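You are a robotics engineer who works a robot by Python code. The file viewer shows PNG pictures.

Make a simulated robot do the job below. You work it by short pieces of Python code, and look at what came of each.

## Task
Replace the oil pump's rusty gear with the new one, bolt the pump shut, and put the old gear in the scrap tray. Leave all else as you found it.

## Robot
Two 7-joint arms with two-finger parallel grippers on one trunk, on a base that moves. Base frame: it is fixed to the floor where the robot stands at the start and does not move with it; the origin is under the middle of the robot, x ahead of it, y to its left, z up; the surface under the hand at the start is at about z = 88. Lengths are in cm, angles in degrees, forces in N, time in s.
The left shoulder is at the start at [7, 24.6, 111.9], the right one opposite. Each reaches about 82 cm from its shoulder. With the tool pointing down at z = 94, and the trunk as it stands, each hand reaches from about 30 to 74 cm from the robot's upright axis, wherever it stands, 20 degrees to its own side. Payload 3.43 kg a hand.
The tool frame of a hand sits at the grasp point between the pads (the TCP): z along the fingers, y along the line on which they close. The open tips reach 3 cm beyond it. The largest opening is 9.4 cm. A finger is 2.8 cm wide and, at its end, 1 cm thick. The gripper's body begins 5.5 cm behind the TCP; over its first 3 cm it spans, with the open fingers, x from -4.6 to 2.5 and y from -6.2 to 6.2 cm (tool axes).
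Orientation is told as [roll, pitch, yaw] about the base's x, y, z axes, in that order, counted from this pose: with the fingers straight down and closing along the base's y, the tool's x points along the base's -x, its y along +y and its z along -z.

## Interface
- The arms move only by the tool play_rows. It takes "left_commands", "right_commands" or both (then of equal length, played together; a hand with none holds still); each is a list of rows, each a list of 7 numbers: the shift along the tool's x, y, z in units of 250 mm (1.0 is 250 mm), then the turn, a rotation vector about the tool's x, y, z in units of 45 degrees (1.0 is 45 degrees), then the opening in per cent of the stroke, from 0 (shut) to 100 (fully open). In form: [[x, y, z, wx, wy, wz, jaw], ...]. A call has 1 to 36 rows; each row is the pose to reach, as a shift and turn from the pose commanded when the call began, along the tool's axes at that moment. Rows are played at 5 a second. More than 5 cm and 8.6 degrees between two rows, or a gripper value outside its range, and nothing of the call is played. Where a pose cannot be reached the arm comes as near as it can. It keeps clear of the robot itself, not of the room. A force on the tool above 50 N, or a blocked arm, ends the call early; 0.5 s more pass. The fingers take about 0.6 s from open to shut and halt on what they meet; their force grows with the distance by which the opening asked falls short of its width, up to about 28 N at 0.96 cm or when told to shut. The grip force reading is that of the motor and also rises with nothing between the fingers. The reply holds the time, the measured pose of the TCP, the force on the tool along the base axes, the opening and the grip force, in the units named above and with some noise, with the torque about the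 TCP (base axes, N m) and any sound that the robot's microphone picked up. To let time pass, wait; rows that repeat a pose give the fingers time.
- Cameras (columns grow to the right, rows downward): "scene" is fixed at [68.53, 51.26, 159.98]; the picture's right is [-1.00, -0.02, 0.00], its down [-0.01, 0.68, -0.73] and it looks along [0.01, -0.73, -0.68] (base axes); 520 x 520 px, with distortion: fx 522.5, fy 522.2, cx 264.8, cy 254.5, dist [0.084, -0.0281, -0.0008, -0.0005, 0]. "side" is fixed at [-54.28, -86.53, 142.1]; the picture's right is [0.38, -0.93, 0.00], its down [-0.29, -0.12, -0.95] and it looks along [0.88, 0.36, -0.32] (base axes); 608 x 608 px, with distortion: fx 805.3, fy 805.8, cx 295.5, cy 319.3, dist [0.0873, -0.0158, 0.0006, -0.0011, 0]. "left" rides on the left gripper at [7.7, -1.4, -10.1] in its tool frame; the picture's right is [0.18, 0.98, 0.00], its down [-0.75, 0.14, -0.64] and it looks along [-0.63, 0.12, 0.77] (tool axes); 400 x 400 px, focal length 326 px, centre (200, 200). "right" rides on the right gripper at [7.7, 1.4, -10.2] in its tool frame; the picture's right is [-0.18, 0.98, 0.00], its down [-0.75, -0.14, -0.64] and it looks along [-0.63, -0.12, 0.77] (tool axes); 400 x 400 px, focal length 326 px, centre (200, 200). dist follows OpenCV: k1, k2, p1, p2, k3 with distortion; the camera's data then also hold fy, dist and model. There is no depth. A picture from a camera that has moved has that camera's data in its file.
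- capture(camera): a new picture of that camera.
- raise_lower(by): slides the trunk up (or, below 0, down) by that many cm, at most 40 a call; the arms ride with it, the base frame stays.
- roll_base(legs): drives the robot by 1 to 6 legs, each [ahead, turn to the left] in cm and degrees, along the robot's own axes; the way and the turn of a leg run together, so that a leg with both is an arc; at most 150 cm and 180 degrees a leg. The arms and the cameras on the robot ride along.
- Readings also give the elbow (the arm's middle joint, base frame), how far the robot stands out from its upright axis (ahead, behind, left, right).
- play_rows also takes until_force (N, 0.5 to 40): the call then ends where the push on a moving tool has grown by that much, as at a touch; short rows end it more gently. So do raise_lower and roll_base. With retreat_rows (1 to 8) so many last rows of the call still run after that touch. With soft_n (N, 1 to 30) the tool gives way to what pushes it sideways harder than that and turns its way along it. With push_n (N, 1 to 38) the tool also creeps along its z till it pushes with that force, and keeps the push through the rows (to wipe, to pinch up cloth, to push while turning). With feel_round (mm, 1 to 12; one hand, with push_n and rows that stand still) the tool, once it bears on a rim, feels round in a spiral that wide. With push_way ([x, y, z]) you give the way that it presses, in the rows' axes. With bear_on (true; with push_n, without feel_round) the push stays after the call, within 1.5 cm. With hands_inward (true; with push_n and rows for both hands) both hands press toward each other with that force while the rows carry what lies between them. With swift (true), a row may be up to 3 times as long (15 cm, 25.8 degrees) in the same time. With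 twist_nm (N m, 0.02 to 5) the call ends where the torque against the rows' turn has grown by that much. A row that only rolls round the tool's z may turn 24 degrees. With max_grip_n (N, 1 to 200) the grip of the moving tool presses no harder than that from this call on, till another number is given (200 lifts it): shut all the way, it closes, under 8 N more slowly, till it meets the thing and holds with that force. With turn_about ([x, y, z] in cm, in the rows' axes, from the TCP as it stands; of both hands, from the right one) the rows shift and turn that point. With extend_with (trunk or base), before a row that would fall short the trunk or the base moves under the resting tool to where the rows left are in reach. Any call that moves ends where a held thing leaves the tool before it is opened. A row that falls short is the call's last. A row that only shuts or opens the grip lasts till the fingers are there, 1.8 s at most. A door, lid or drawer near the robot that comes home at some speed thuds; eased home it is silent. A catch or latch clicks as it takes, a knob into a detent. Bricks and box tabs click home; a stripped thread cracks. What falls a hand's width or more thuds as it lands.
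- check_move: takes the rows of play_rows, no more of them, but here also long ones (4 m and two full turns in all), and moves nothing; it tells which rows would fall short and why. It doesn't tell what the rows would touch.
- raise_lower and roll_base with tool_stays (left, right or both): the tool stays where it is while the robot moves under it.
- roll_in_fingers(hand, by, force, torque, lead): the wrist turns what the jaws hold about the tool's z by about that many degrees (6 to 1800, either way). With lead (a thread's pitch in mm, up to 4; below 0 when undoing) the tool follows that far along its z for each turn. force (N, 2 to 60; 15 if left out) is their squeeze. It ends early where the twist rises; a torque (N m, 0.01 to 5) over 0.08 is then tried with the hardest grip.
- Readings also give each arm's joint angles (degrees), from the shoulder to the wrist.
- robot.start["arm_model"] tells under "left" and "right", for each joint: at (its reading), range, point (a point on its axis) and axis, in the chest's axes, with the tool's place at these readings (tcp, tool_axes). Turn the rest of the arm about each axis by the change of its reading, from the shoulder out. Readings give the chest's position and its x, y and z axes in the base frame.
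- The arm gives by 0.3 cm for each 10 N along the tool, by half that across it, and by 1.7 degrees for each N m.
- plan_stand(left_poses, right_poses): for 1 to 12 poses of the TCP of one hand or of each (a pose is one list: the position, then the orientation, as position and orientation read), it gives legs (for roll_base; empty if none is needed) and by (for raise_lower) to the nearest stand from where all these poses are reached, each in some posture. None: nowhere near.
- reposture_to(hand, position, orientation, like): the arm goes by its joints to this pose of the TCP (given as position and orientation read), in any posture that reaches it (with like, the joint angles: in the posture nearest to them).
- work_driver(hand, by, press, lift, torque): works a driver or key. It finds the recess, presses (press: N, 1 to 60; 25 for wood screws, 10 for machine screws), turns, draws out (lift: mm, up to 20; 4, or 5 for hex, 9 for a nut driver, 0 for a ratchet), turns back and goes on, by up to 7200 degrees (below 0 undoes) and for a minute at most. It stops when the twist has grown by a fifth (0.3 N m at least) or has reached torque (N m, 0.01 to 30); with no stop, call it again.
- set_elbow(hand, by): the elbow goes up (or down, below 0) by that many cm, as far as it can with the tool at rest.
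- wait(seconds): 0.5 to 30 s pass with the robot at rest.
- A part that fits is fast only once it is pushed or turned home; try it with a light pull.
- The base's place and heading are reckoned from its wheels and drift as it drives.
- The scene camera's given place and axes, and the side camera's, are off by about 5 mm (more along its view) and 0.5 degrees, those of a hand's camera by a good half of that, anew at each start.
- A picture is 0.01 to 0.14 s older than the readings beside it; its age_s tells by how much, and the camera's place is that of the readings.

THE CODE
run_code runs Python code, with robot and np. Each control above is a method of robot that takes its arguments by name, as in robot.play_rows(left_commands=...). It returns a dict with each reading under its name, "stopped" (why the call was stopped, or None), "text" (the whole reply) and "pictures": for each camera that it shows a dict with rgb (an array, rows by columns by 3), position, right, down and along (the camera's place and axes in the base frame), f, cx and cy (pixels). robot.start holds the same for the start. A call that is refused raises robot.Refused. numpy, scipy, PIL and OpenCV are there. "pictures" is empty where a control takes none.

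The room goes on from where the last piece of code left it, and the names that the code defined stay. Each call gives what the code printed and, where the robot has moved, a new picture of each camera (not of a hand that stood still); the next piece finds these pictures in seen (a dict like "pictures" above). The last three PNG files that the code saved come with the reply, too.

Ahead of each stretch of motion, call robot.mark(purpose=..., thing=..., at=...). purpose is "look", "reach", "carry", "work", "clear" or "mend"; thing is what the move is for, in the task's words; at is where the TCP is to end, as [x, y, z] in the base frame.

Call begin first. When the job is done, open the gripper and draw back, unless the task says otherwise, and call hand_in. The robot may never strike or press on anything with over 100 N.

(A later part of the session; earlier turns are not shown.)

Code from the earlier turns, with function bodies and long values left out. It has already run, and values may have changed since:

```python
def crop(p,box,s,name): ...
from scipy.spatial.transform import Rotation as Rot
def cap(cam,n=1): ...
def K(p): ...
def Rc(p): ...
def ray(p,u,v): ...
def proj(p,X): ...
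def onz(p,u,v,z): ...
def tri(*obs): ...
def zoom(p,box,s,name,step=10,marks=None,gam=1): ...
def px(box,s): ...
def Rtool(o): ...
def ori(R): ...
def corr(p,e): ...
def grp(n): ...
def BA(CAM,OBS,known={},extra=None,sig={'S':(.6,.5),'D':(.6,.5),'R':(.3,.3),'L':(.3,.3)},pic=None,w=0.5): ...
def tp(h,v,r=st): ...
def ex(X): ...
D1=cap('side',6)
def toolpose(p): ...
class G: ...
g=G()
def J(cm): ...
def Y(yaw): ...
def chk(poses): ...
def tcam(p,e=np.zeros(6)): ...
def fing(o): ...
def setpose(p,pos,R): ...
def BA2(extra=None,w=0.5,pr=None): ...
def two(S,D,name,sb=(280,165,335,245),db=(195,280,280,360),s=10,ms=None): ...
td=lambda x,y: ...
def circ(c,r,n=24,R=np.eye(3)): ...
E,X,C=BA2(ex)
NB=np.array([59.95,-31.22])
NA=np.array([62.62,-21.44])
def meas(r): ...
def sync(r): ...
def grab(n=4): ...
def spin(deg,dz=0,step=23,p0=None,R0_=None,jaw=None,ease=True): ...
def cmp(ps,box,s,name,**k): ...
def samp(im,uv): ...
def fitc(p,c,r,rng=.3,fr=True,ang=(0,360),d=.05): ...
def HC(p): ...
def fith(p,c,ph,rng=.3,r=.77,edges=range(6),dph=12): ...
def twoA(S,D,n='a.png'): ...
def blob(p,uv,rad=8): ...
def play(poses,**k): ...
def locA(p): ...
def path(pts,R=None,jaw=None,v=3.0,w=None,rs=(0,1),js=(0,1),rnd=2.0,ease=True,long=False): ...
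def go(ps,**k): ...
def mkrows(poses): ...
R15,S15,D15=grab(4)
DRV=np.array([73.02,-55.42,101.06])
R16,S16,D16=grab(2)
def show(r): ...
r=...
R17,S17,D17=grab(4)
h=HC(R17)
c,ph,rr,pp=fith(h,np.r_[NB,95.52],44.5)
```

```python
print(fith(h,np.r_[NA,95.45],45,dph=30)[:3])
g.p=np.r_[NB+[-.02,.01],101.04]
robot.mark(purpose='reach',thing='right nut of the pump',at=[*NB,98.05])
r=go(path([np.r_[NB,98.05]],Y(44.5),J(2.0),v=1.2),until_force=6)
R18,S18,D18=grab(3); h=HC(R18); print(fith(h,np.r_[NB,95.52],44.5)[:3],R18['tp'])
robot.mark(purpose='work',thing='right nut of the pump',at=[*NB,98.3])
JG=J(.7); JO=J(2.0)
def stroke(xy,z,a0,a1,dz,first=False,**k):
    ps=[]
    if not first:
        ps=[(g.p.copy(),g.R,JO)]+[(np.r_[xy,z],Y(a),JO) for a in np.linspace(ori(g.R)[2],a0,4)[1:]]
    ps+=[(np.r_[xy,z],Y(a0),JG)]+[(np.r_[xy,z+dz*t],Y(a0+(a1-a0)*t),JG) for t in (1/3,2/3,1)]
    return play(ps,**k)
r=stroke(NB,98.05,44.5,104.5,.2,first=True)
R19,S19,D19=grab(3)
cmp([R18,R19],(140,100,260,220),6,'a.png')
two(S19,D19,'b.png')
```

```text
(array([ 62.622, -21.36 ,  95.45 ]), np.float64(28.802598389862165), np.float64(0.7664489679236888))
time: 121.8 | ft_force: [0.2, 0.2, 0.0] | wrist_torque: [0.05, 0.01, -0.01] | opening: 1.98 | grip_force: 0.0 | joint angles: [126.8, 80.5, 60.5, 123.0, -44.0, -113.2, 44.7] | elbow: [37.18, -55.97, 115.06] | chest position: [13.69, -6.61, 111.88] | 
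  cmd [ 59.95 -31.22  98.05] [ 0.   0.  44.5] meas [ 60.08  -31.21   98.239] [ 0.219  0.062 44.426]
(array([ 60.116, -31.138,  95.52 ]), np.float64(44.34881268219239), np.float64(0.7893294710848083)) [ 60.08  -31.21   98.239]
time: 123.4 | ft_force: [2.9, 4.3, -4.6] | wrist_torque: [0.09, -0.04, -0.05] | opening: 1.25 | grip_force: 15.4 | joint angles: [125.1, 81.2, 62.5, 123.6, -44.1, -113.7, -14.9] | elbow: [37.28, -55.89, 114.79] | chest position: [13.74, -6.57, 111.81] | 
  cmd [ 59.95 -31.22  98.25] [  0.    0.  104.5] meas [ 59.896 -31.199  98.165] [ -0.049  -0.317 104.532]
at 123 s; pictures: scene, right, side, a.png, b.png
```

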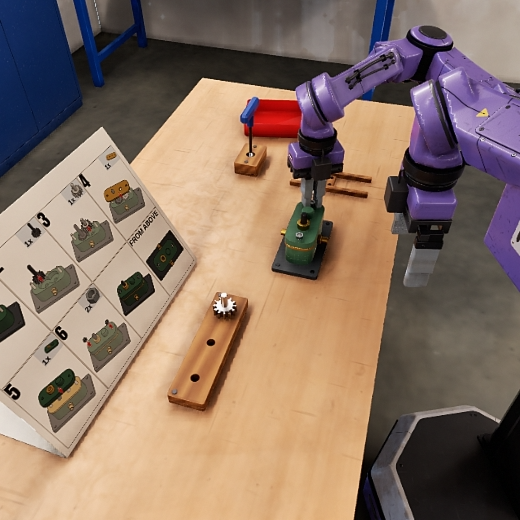

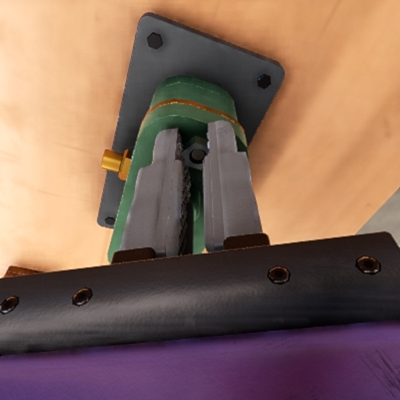

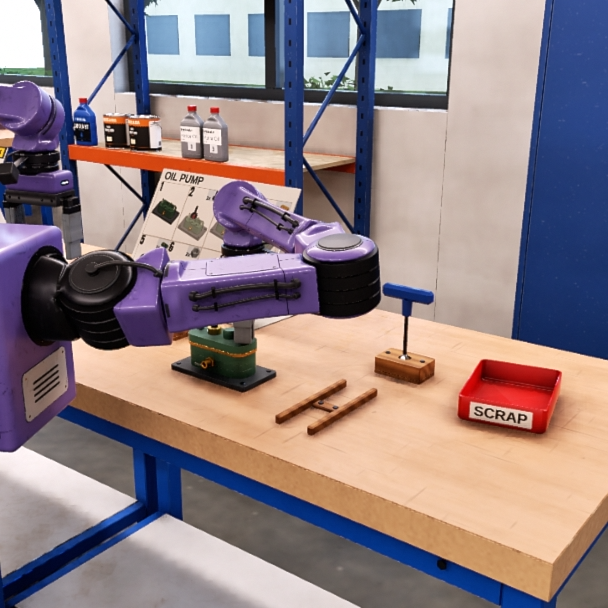

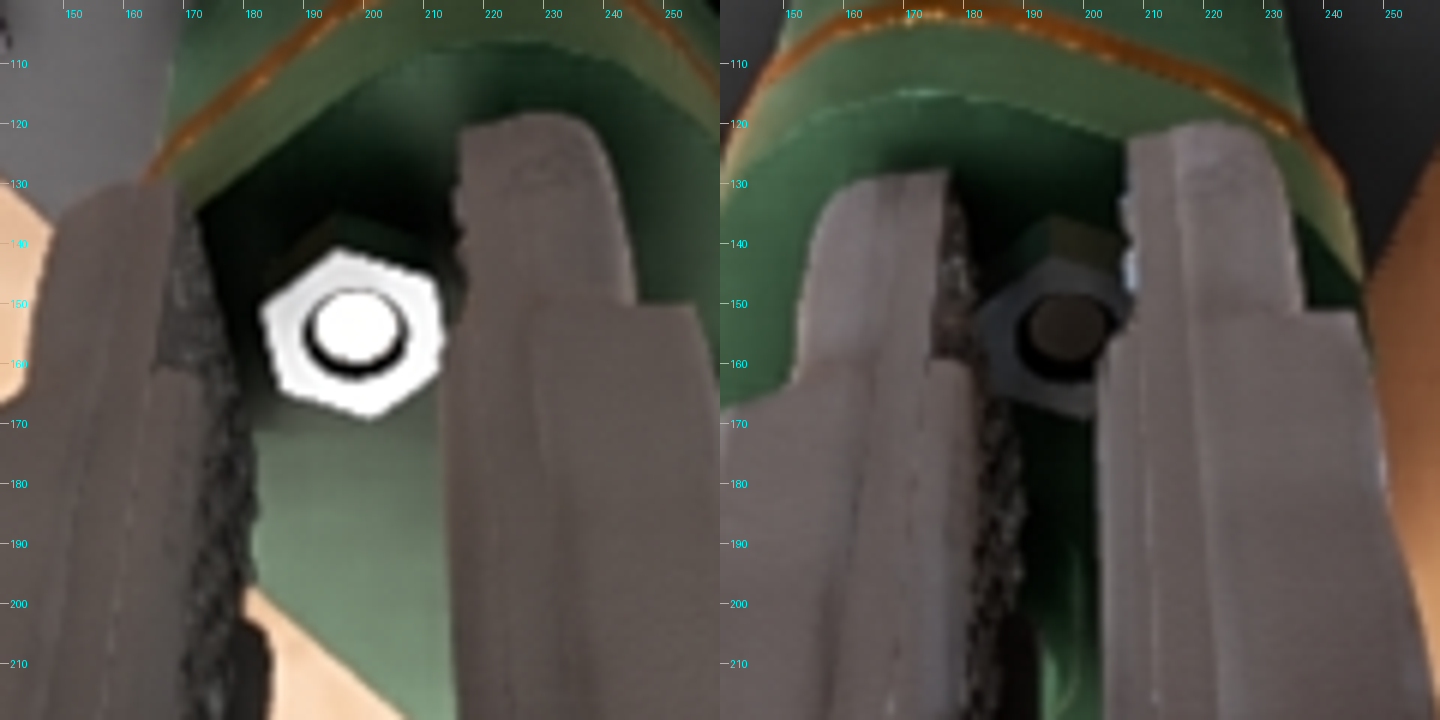

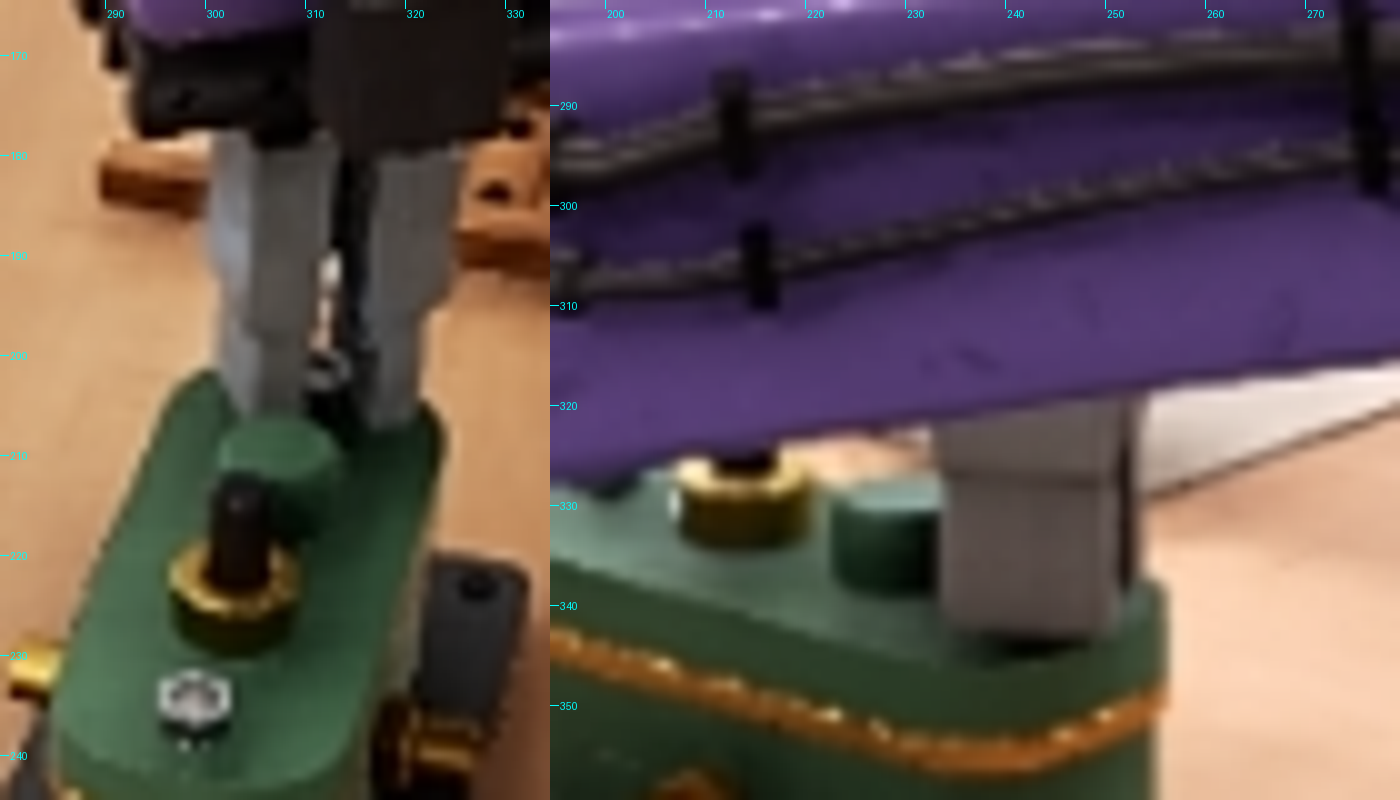

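```python
xy=NB+[.03,.05]; z=98.05
for i in range(1,13):
    z+=.021
    r=stroke(xy,z,44.5,104.5,.2); F=np.array(r['right_ft_force'])
    if r['stopped'] or F[2]>-1.8 or r['right_grip_force']<8: break
    xy=xy+F[:2]*.006
print(i,xy,z)
R20,S20,D20=grab(3)
cmp([R19,R20],(140,100,260,220),6,'a.png',gam=.6)
two(S20,D20,'b.png')
```

```text
time: 127.1 | ft_force: [-4.2, 0.7, -6.4] | wrist_torque: [0.02, 0.05, -0.02] | opening: 1.25 | grip_force: 15.3 | joint angles: [128.7, 80.4, 58.5, 123.2, -44.0, -112.7, -15.5] | elbow: [37.07, -55.98, 115.34] | chest position: [13.66, -6.58, 112.0] | 
  cmd [ 59.98  -31.17   98.271] [  0.    0.  104.5] meas [ 59.93  -31.219  98.166] [  0.046  -0.431 104.338]
time: 130.6 | ft_force: [-2.2, 1.5, -3.7] | wrist_torque: [0.02, 0.1, -0.01] | opening: 1.25 | grip_force: 15.3 | joint angles: [132.3, 80.0, 54.7, 123.1, -43.9, -111.9, -16.2] | elbow: [37.27, -55.78, 115.66] | chest position: [13.64, -6.55, 112.01] | 
  cmd [ 59.955 -31.166  98.292] [  0.    0.  104.5] meas [ 59.896 -31.212  98.231] [  0.148  -0.373 104.537]
time: 134.1 | ft_force: [-3.7, 1.5, -1.3] | wrist_torque: [0.01, 0.11, -0.01] | opening: 1.25 | grip_force: 15.3 | joint angles: [135.7, 79.7, 51.0, 123.2, -44.2, -110.8, -16.7] | elbow: [37.29, -55.96, 116.05] | chest position: [13.64, -6.57, 112.01] | 
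  cmd [ 59.942 -31.157  98.313] [  0.    0.  104.5] meas [ 59.928 -31.201  98.193] [ -0.199  -0.429 104.29 ]
3 [ 59.942 -31.157] 98.113
at 134 s; pictures: scene, side, a.png, b.png
```

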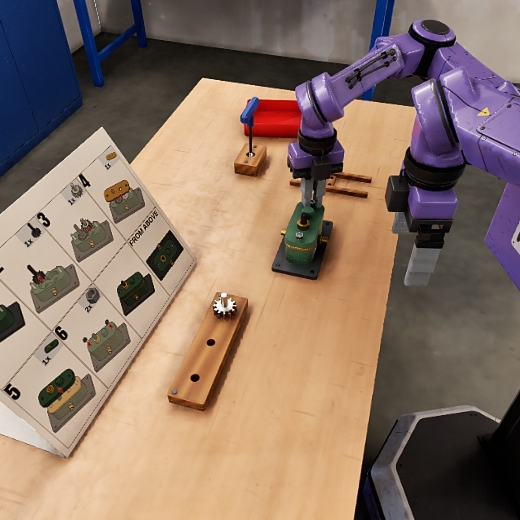

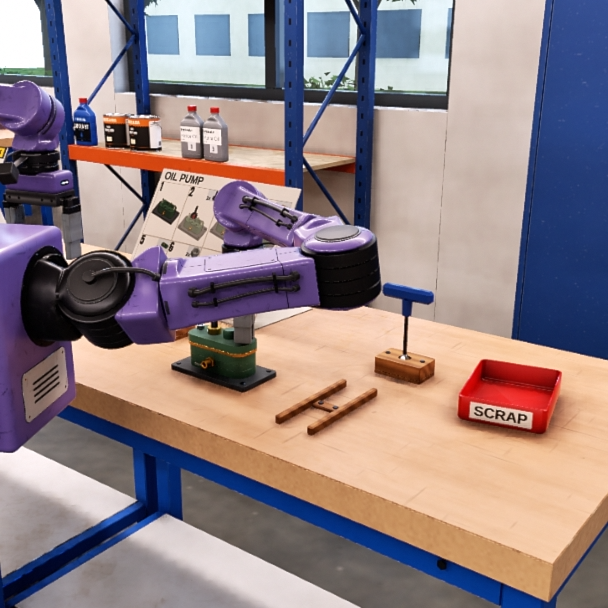

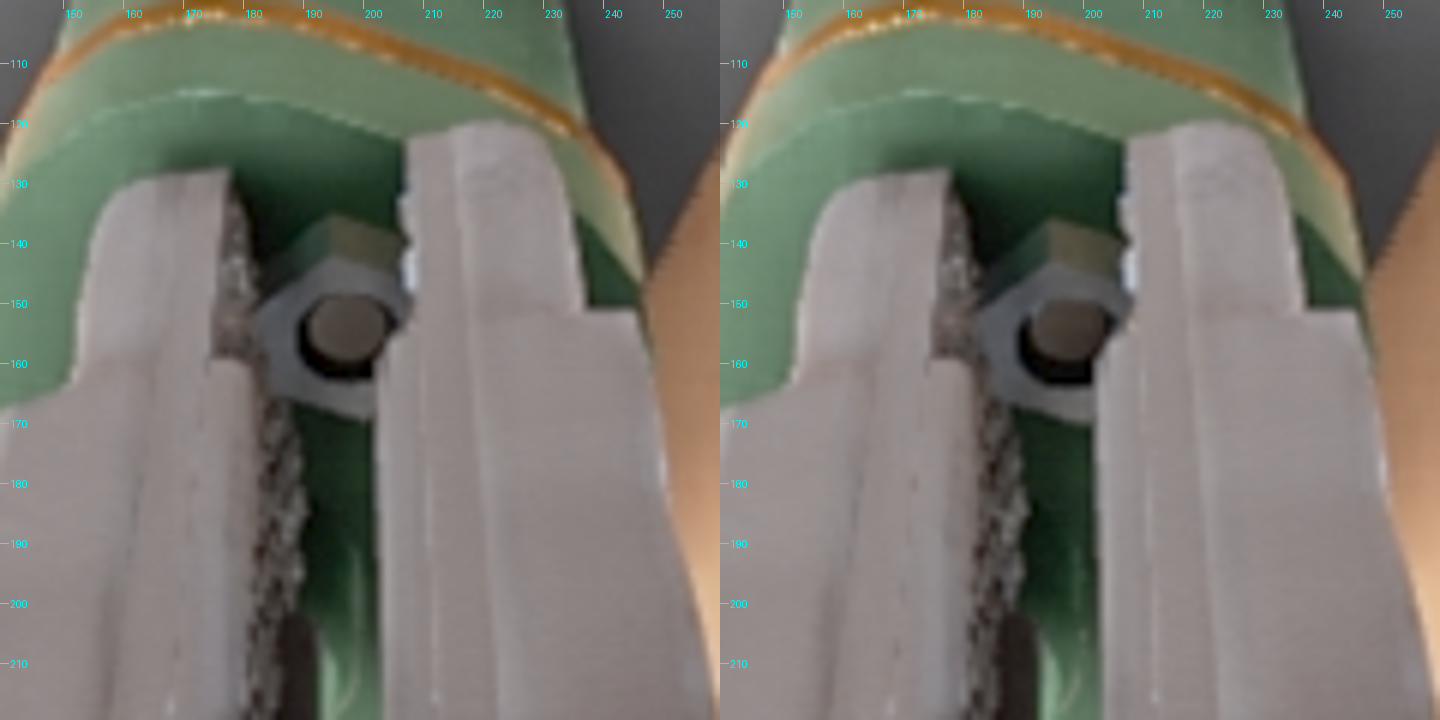

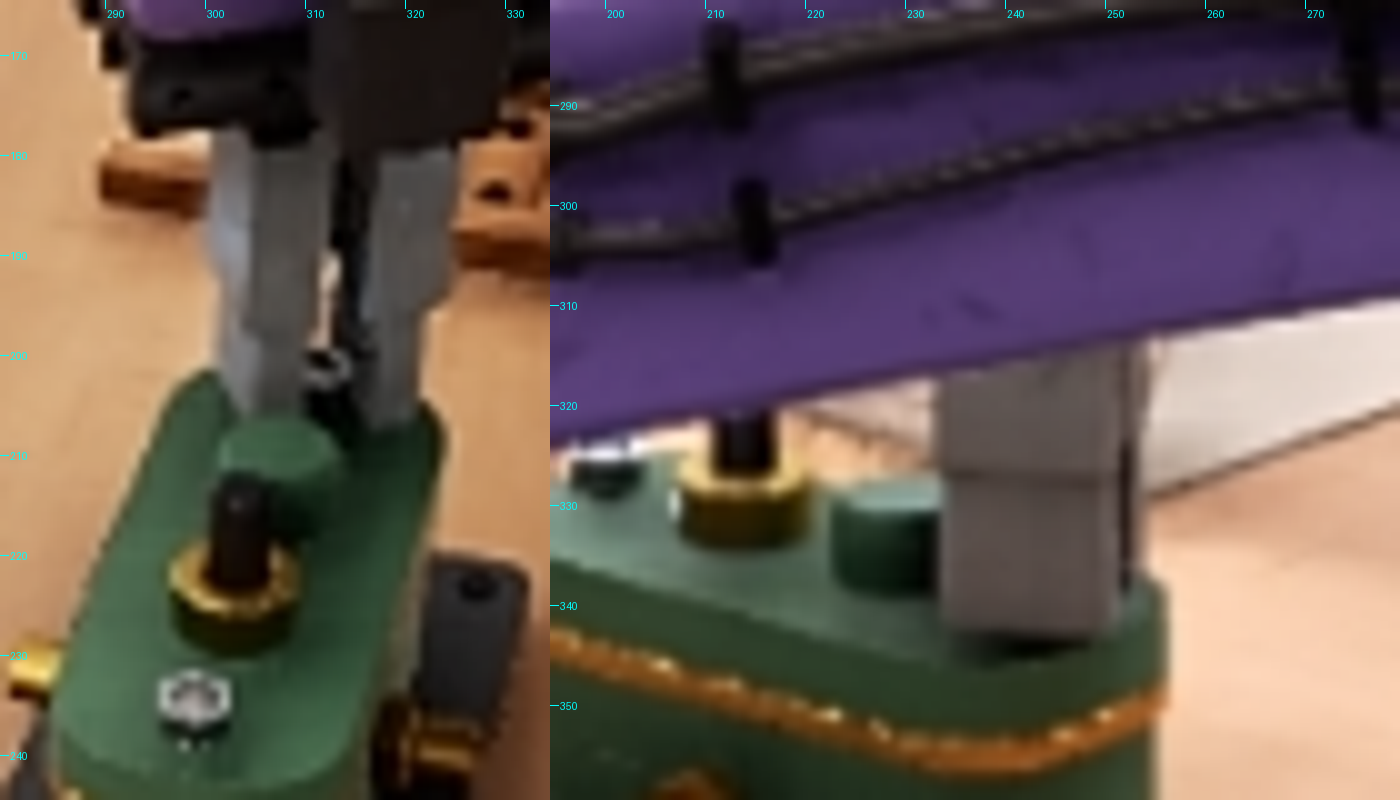

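```python
r=play([(g.p+[0,0,.18],g.R,JG)]); F=np.array(r['right_ft_force']); n=4
while F[2]<-2.5 and n<16:
    z+=.021; n+=1
    r=stroke(xy,z,44.5,104.5,.33); F=np.array(r['right_ft_force'])
    if r['stopped'] or r['right_grip_force']<8: break
    xy=xy+F[:2]*.006
print(n,xy,z)
R20,S20,D20=grab(3)
cmp([R19,R20],(140,100,260,220),6,'a.png',gam=.6)
two(S20,D20,'b.png')
```

```text
time: 134.5 | ft_force: [-0.9, 0.6, -5.3] | wrist_torque: [0.03, 0.06, -0.01] | opening: 1.25 | grip_force: 15.3 | joint angles: [135.9, 80.0, 51.1, 123.5, -44.2, -110.9, -16.5] | elbow: [37.01, -55.88, 116.06] | chest position: [13.76, -6.74, 111.9] | 
  cmd [ 59.942 -31.157  98.493] [  0.    0.  104.5] meas [ 59.923 -31.202  98.191] [ -0.235  -0.451 104.36 ]
Traceback (most recent call last):
  File "code47", line 5, in <module>
    r=stroke(xy,z,44.5,104.5,.33); F=np.array(r['right_ft_force'])
  File "code45", line 14, in stroke
    return play(ps,**k)
  File "code31", line 3, in play
    r=robot.play_rows(right_commands=mkrows(poses),**k); g.last=r; show(r)
Refused: row 2 steps farther than a row can; nothing moved
at 135 s; pictures: scene, side
```

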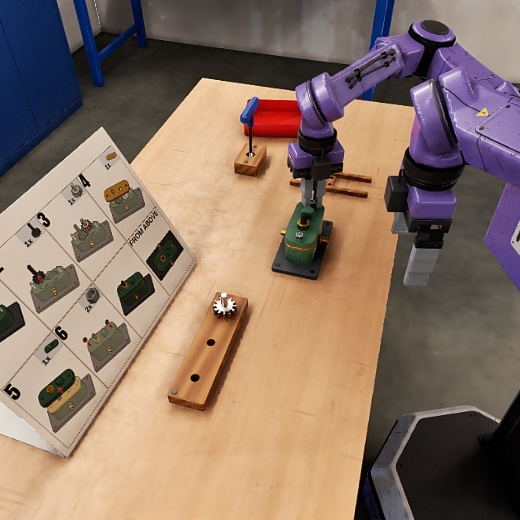

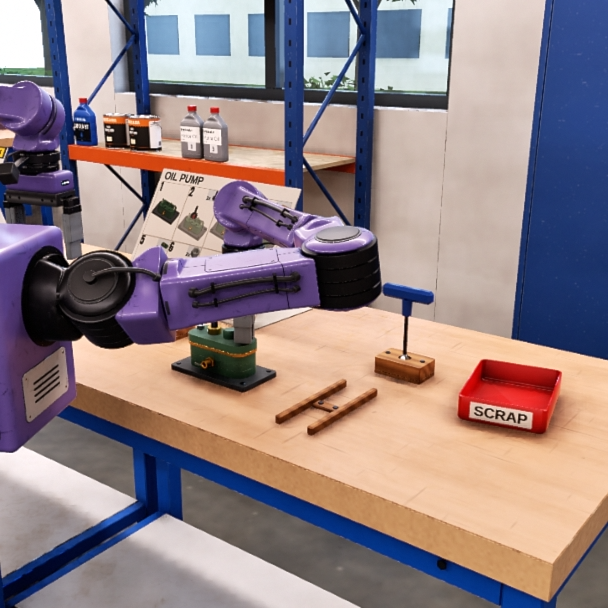

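```python
def stroke(xy,z,a0,a1,dz,first=False,**k):
    ps=[]; c=np.r_[xy,z]
    if not first:
        ac=a0+(ori(g.R)[2]-a0+180)%360-180
        ps=[(g.p.copy(),g.R,JO)]+[(g.p+(c-g.p)*t,Y(ac+(a0-ac)*t),JO) for t in (1/3,2/3,1)]
    ps+=[(c,Y(a0),JG)]+[(np.r_[xy,z+dz*t],Y(a0+(a1-a0)*t),JG) for t in (1/3,2/3,1)]
    return play(ps,**k)
n=4; z-=.021
while F[2]<-2.5 and n<16:
    z+=.021; n+=1
    r=stroke(xy,z,44.5,104.5,.33); F=np.array(r['right_ft_force'])
    if r['stopped'] or r['right_grip_force']<8: break
    xy=xy+F[:2]*.006
print(n,xy,z)
R20,S20,D20=grab(3)
cmp([R19,R20],(140,100,260,220),6,'a.png',gam=.6)
two(S20,D20,'b.png')
```

```text
time: 138.2 | ft_force: [-2.8, -1.3, -8.1] | wrist_torque: [0.0, 0.1, 0.01] | opening: 1.25 | grip_force: 15.4 | joint angles: [139.0, 78.8, 47.6, 123.3, -43.9, -110.2, -16.8] | elbow: [36.95, -55.77, 116.49] | chest position: [13.72, -6.77, 111.9] | 
  cmd [ 59.942 -31.157  98.464] [  0.    0.  104.5] meas [ 59.926 -31.208  98.27 ] [  0.114  -0.089 104.435]
time: 142.1 | ft_force: [-0.7, 4.4, -6.6] | wrist_torque: [0.09, 0.04, -0.01] | opening: 1.25 | grip_force: 15.0 | joint angles: [140.7, 79.3, 46.0, 123.4, -44.0, -109.6, -17.3] | elbow: [36.93, -55.88, 116.34] | chest position: [13.67, -6.64, 111.83] | 
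  cmd [ 59.925 -31.165  98.485] [  0.    0.  104.5] meas [ 59.899 -31.095  98.24 ] [ -0.125  -0.618 104.23 ]
time: 146.0 | ft_force: [-3.9, 3.8, -8.4] | wrist_torque: [0.1, 0.1, -0.03] | opening: 1.25 | grip_force: 15.4 | joint angles: [141.8, 78.6, 44.8, 123.2, -43.6, -109.4, -17.6] | elbow: [36.89, -55.59, 116.67] | chest position: [13.64, -6.66, 111.79] | 
  cmd [ 59.921 -31.138  98.506] [  0.    0.  104.5] meas [ 59.94  -31.114  98.282] [  0.091  -0.494 104.542]
time: 149.2 | ft_force: [1.3, -1.2, -6.9] | wrist_torque: [-0.06, -0.06, -0.01] | opening: 1.25 | grip_force: 15.2 | joint angles: [143.1, 78.2, 43.6, 123.4, -43.5, -109.3, -17.4] | elbow: [36.78, -55.69, 116.64] | chest position: [13.78, -6.74, 111.82] | 
  cmd [ 59.897 -31.115  98.527] [  0.    0.  104.5] meas [ 59.936 -31.188  98.306] [  0.032  -0.209 104.314]
time: 153.1 | ft_force: [-1.3, 3.6, -6.7] | wrist_torque: [0.08, 0.07, -0.02] | opening: 1.25 | grip_force: 15.8 | joint angles: [144.6, 78.4, 42.0, 123.4, -43.7, -108.7, -18.0] | elbow: [36.65, -55.54, 116.76] | chest position: [13.75, -6.59, 111.91] | 
  cmd [ 59.905 -31.123  98.548] [  0.    0.  104.5] meas [ 59.959 -31.157  98.344] [ -0.205  -0.342 104.383]
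time: 156.8 | ft_force: [-0.9, 4.4, -8.2] | wrist_torque: [0.14, 0.03, 0.0] | opening: 1.25 | grip_force: 15.4 | joint angles: [145.5, 78.3, 40.8, 123.4, -43.9, -108.2, -18.6] | elbow: [36.57, -55.85, 116.73] | chest position: [13.68, -6.64, 111.92] | 
  cmd [ 59.897 -31.101  98.569] [  0.    0.  104.5] meas [ 59.823 -31.296  98.277] [ -0.151  -0.511 104.634]
time: 160.7 | ft_force: [-2.0, 0.2, -8.8] | wrist_torque: [0.04, 0.04, -0.01] | opening: 1.25 | grip_force: 15.2 | joint angles: [147.7, 77.1, 38.4, 123.2, -43.4, -107.3, -18.7] | elbow: [36.84, -55.27, 117.57] | chest position: [13.64, -6.68, 111.9] | 
  cmd [ 59.892 -31.075  98.59 ] [  0.    0.  104.5] meas [ 59.906 -31.11   98.299] [ -0.007  -0.233 104.33 ]
time: 164.2 | ft_force: [-0.2, 0.2, -0.5] | wrist_torque: [-0.02, 0.0, -0.03] | opening: 1.25 | grip_force: 15.4 | joint angles: [149.6, 76.2, 36.5, 123.0, -43.2, -106.6, -19.1] | elbow: [37.0, -55.54, 117.96] | chest position: [13.73, -6.61, 111.83] | 
  cmd [ 59.88  -31.073  98.611] [  0.    0.  104.5] meas [ 59.974 -31.083  98.668] [  0.07   -0.143 104.224]
12 [ 59.879 -31.072] 98.281
at 164 s; pictures: scene, right, side, a.png, b.png
```

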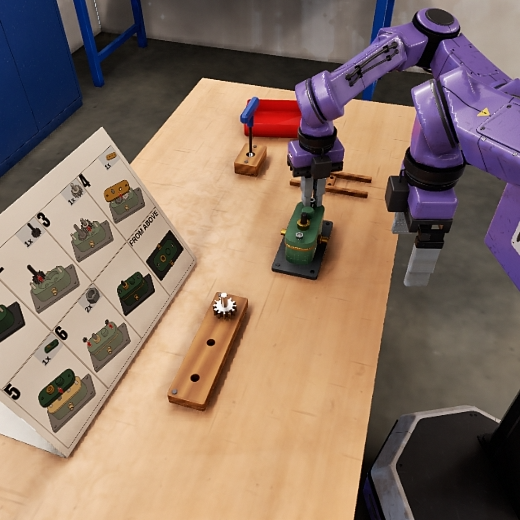

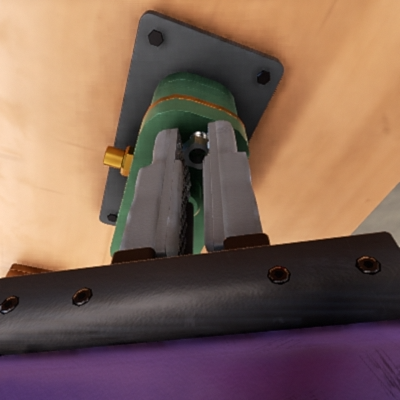

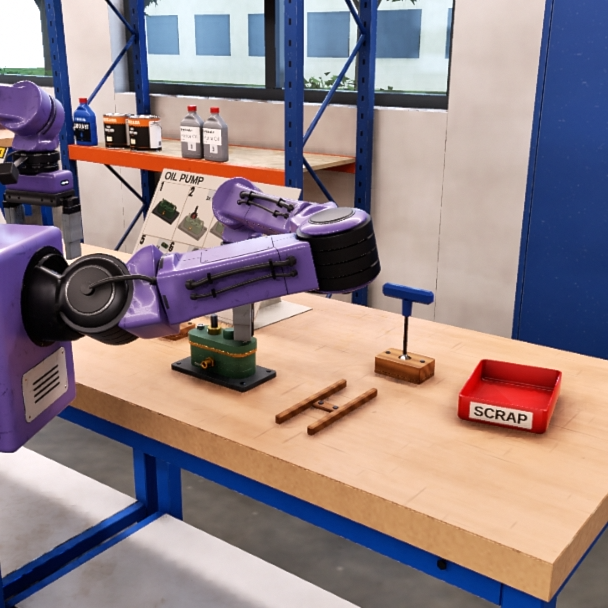

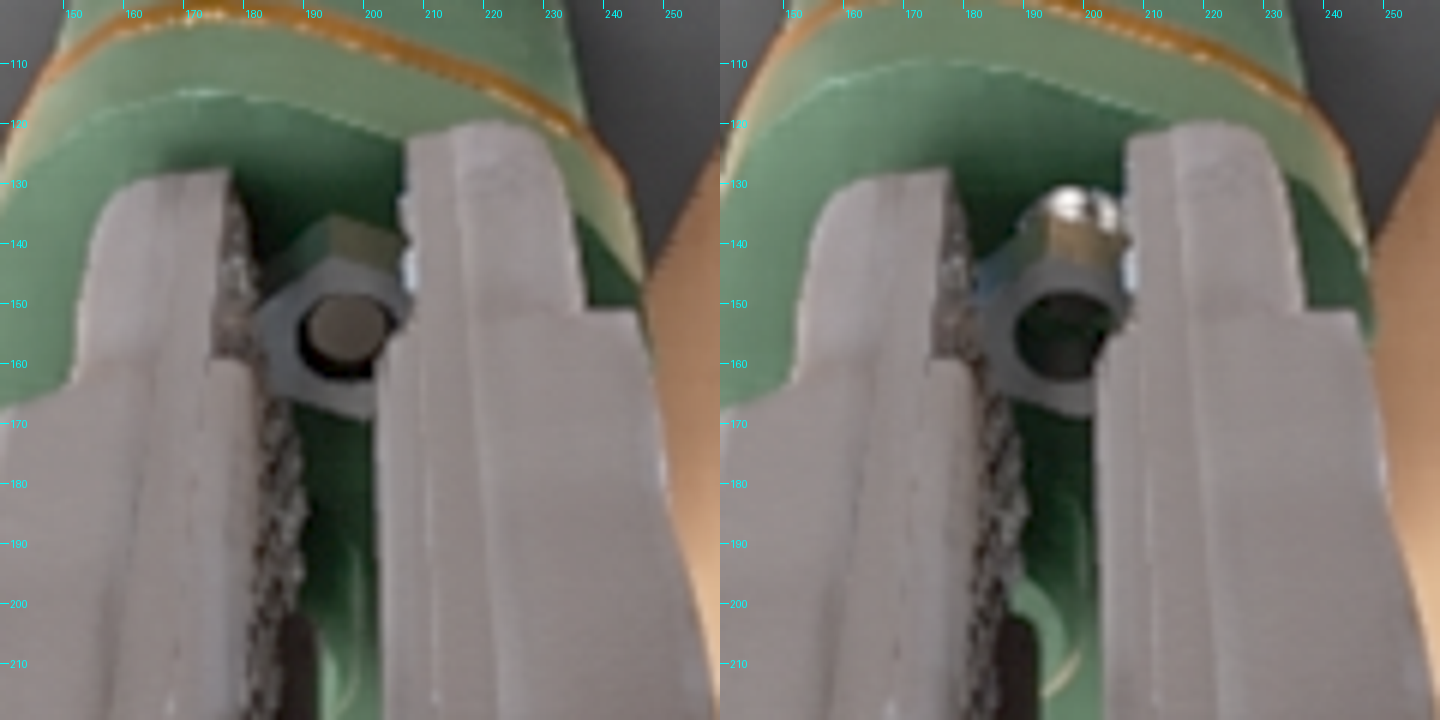

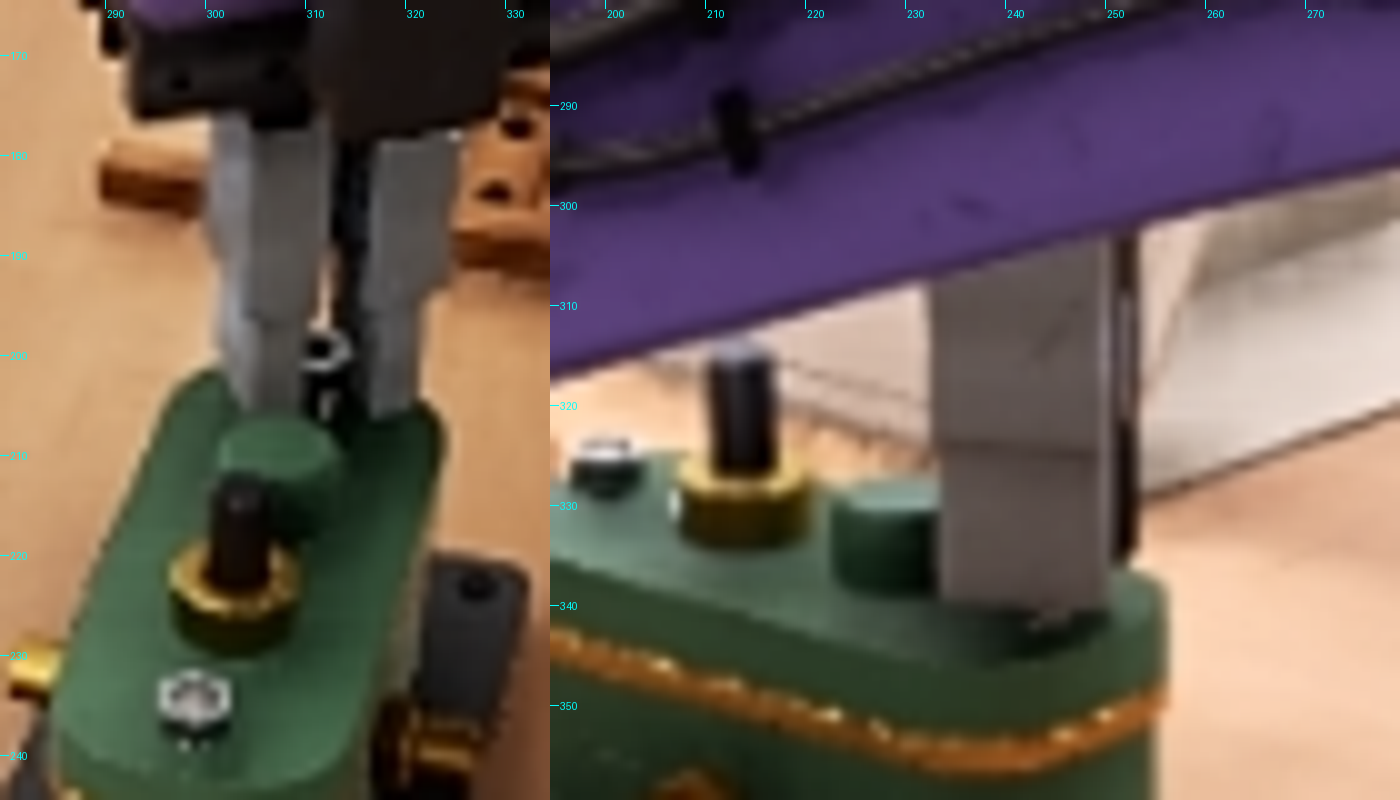

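```python
U=np.array([np.cos(np.radians(-15.3)),np.sin(np.radians(-15.3))]); V=np.array([-U[1],U[0]])
PB=NB+10*U; PA=NA+10*U-2*V
robot.mark(purpose='carry',thing='right nut of the pump',at=[*PB,91])
r=go(path([np.r_[g.p[:2],101],np.r_[PB,100],np.r_[PB,91.9]],Y(104.5),v=2.5,rnd=3))
r=go([(np.r_[PB,z],g.R,JG) for z in (91.5,91.2,91.0,90.8,90.6,90.4)],until_force=3)
R21,S21,D21=grab(3)
cmp([R20,R21],(140,100,260,220),6,'a.png',gam=.6)
```

```text
time: 166.9 | ft_force: [-0.2, 0.0, -1.5] | wrist_torque: [0.02, 0.0, -0.01] | opening: 1.25 | grip_force: 15.8 | joint angles: [128.4, 64.5, 41.6, 100.6, -50.3, -89.1, -39.6] | elbow: [42.34, -51.98, 118.97] | chest position: [13.76, -6.61, 111.8] | 
  cmd [ 69.596 -33.859  91.9  ] [  0.    0.  104.5] meas [ 69.677 -33.894  91.874] [ -0.214  -0.142 104.234]
time: 168.5 | ft_force: [1.3, -0.2, 0.8] | wrist_torque: [-0.01, 0.0, 0.0] | opening: 1.25 | grip_force: 15.6 | joint angles: [127.4, 64.1, 41.2, 100.4, -51.3, -87.4, -40.2] | elbow: [42.54, -52.04, 118.77] | chest position: [13.75, -6.62, 111.79] | stopped in row 6 (right hand): the force on the tool changed by as much as was asked; the commanded pose now lies on the row's line, as far along as the tool got | 
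  cmd [ 69.596 -33.859  91.028] [  0.    0.  104.5] meas [ 69.704 -33.842  91.028] [ -0.209  -0.081 104.221]
at 168 s; pictures: scene, right, side, a.png
```

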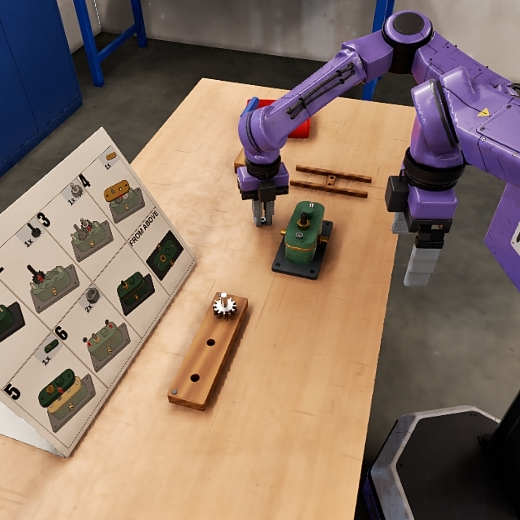

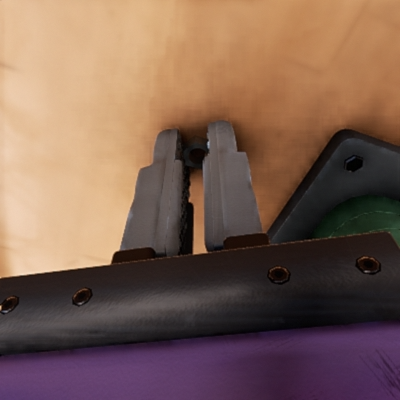

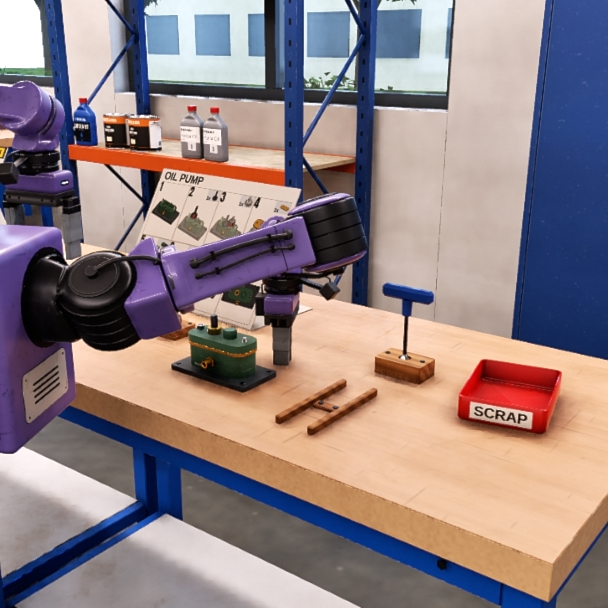

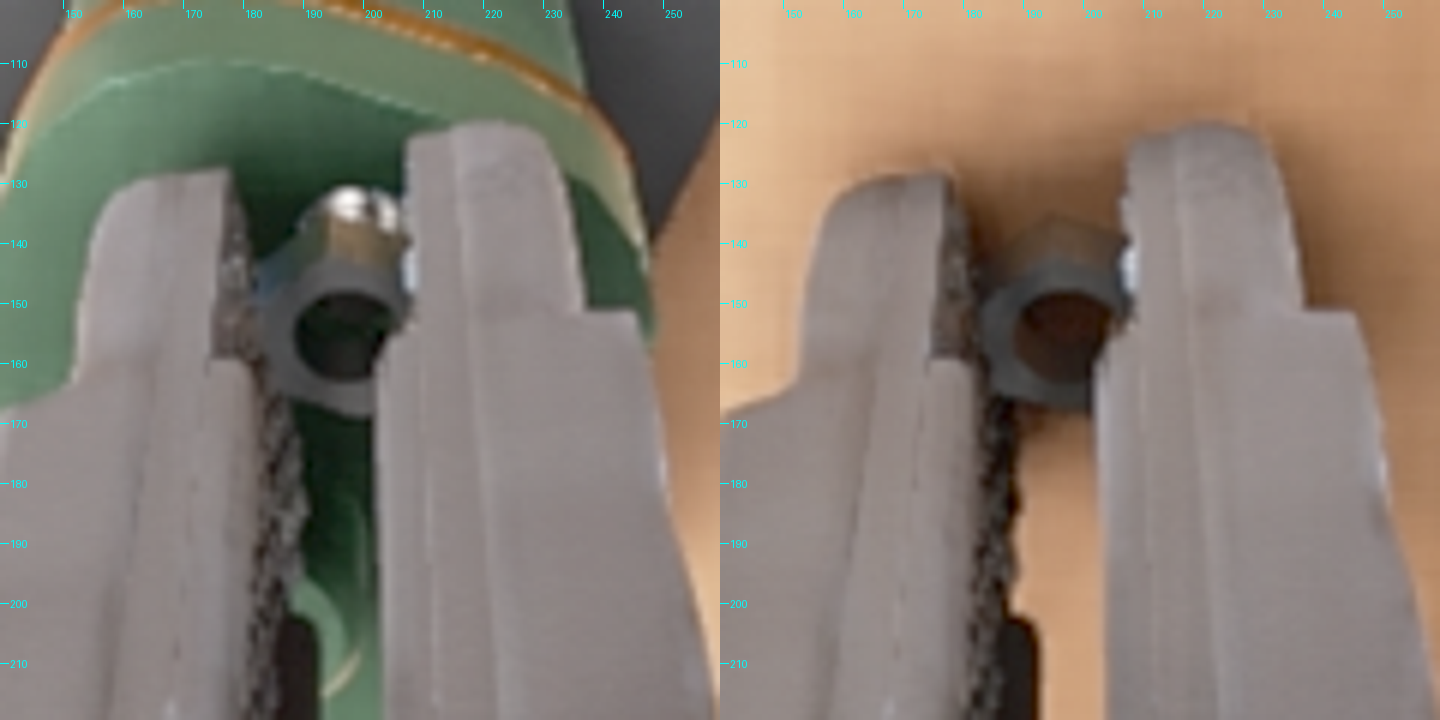

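```python
PBm=g.m[0].copy()
robot.mark(purpose='clear',thing='right nut of the pump',at=[*PB,100])
g.p=g.p+[.08,0,0]; g.R=Rtool([-.15,-.1,104.3])
r=go([(g.p.copy(),g.R,J(2.3))])
robot.mark(purpose='reach',thing='left nut of the pump',at=[*NA,97.95])
r=go(path([np.r_[g.p[:2],101],np.r_[NA+3*U,103.5],np.r_[NA,103],np.r_[NA,100.5]],Y(88.8),J(2.1),v=3,rnd=2,rs=(.3,.8),js=(.4,.8)))
R22,S22,D22=grab(4); h=HC(R22)
c,ph,rr,pp=fith(h,np.r_[NA,95.43],28.8); print(c,ph,rr,c-R22['tp'])
zoom(R22,(120,40,300,200),6,'a.png',marks=proj(h,pp))
two(S22,D22,'b.png',sb=(250,190,320,250),db=(230,320,300,380))
```

```text
time: 169.1 | ft_force: [-0.1, 0.2, 0.1] | mean force: [-0.29, 0.26, 0.92] | wrist_torque: [0.0, 0.04, -0.04] | opening: 2.27 | grip_force: 0.5 | joint angles: [127.4, 64.2, 41.2, 100.4, -51.2, -87.5, -40.3] | elbow: [42.46, -51.87, 118.82] | chest position: [13.76, -6.61, 111.79] | 
  cmd [ 69.676 -33.859  91.028] [ -0.15  -0.1  104.3 ] meas [ 69.671 -33.955  90.939] [ -0.133  -0.105 104.14 ]
time: 172.1 | ft_force: [0.6, 0.6, 0.0] | wrist_torque: [0.03, 0.0, -0.01] | opening: 2.27 | grip_force: 0.1 | joint angles: [143.0, 51.2, 42.0, 114.9, -36.2, -91.0, -4.2] | elbow: [42.54, -47.89, 126.08] | chest position: [13.73, -6.62, 111.8] | 
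  cmd [ 62.62 -21.44 100.5 ] [ 0.   0.  88.8] meas [ 62.423 -21.532 100.586] [-0.164  0.184 88.863]
[ 62.602 -21.241  95.43 ] 29.22864686228246 0.7713914332652297 [ 0.178  0.291 -5.156]
at 172 s; pictures: scene, right, side, a.png, b.png
```

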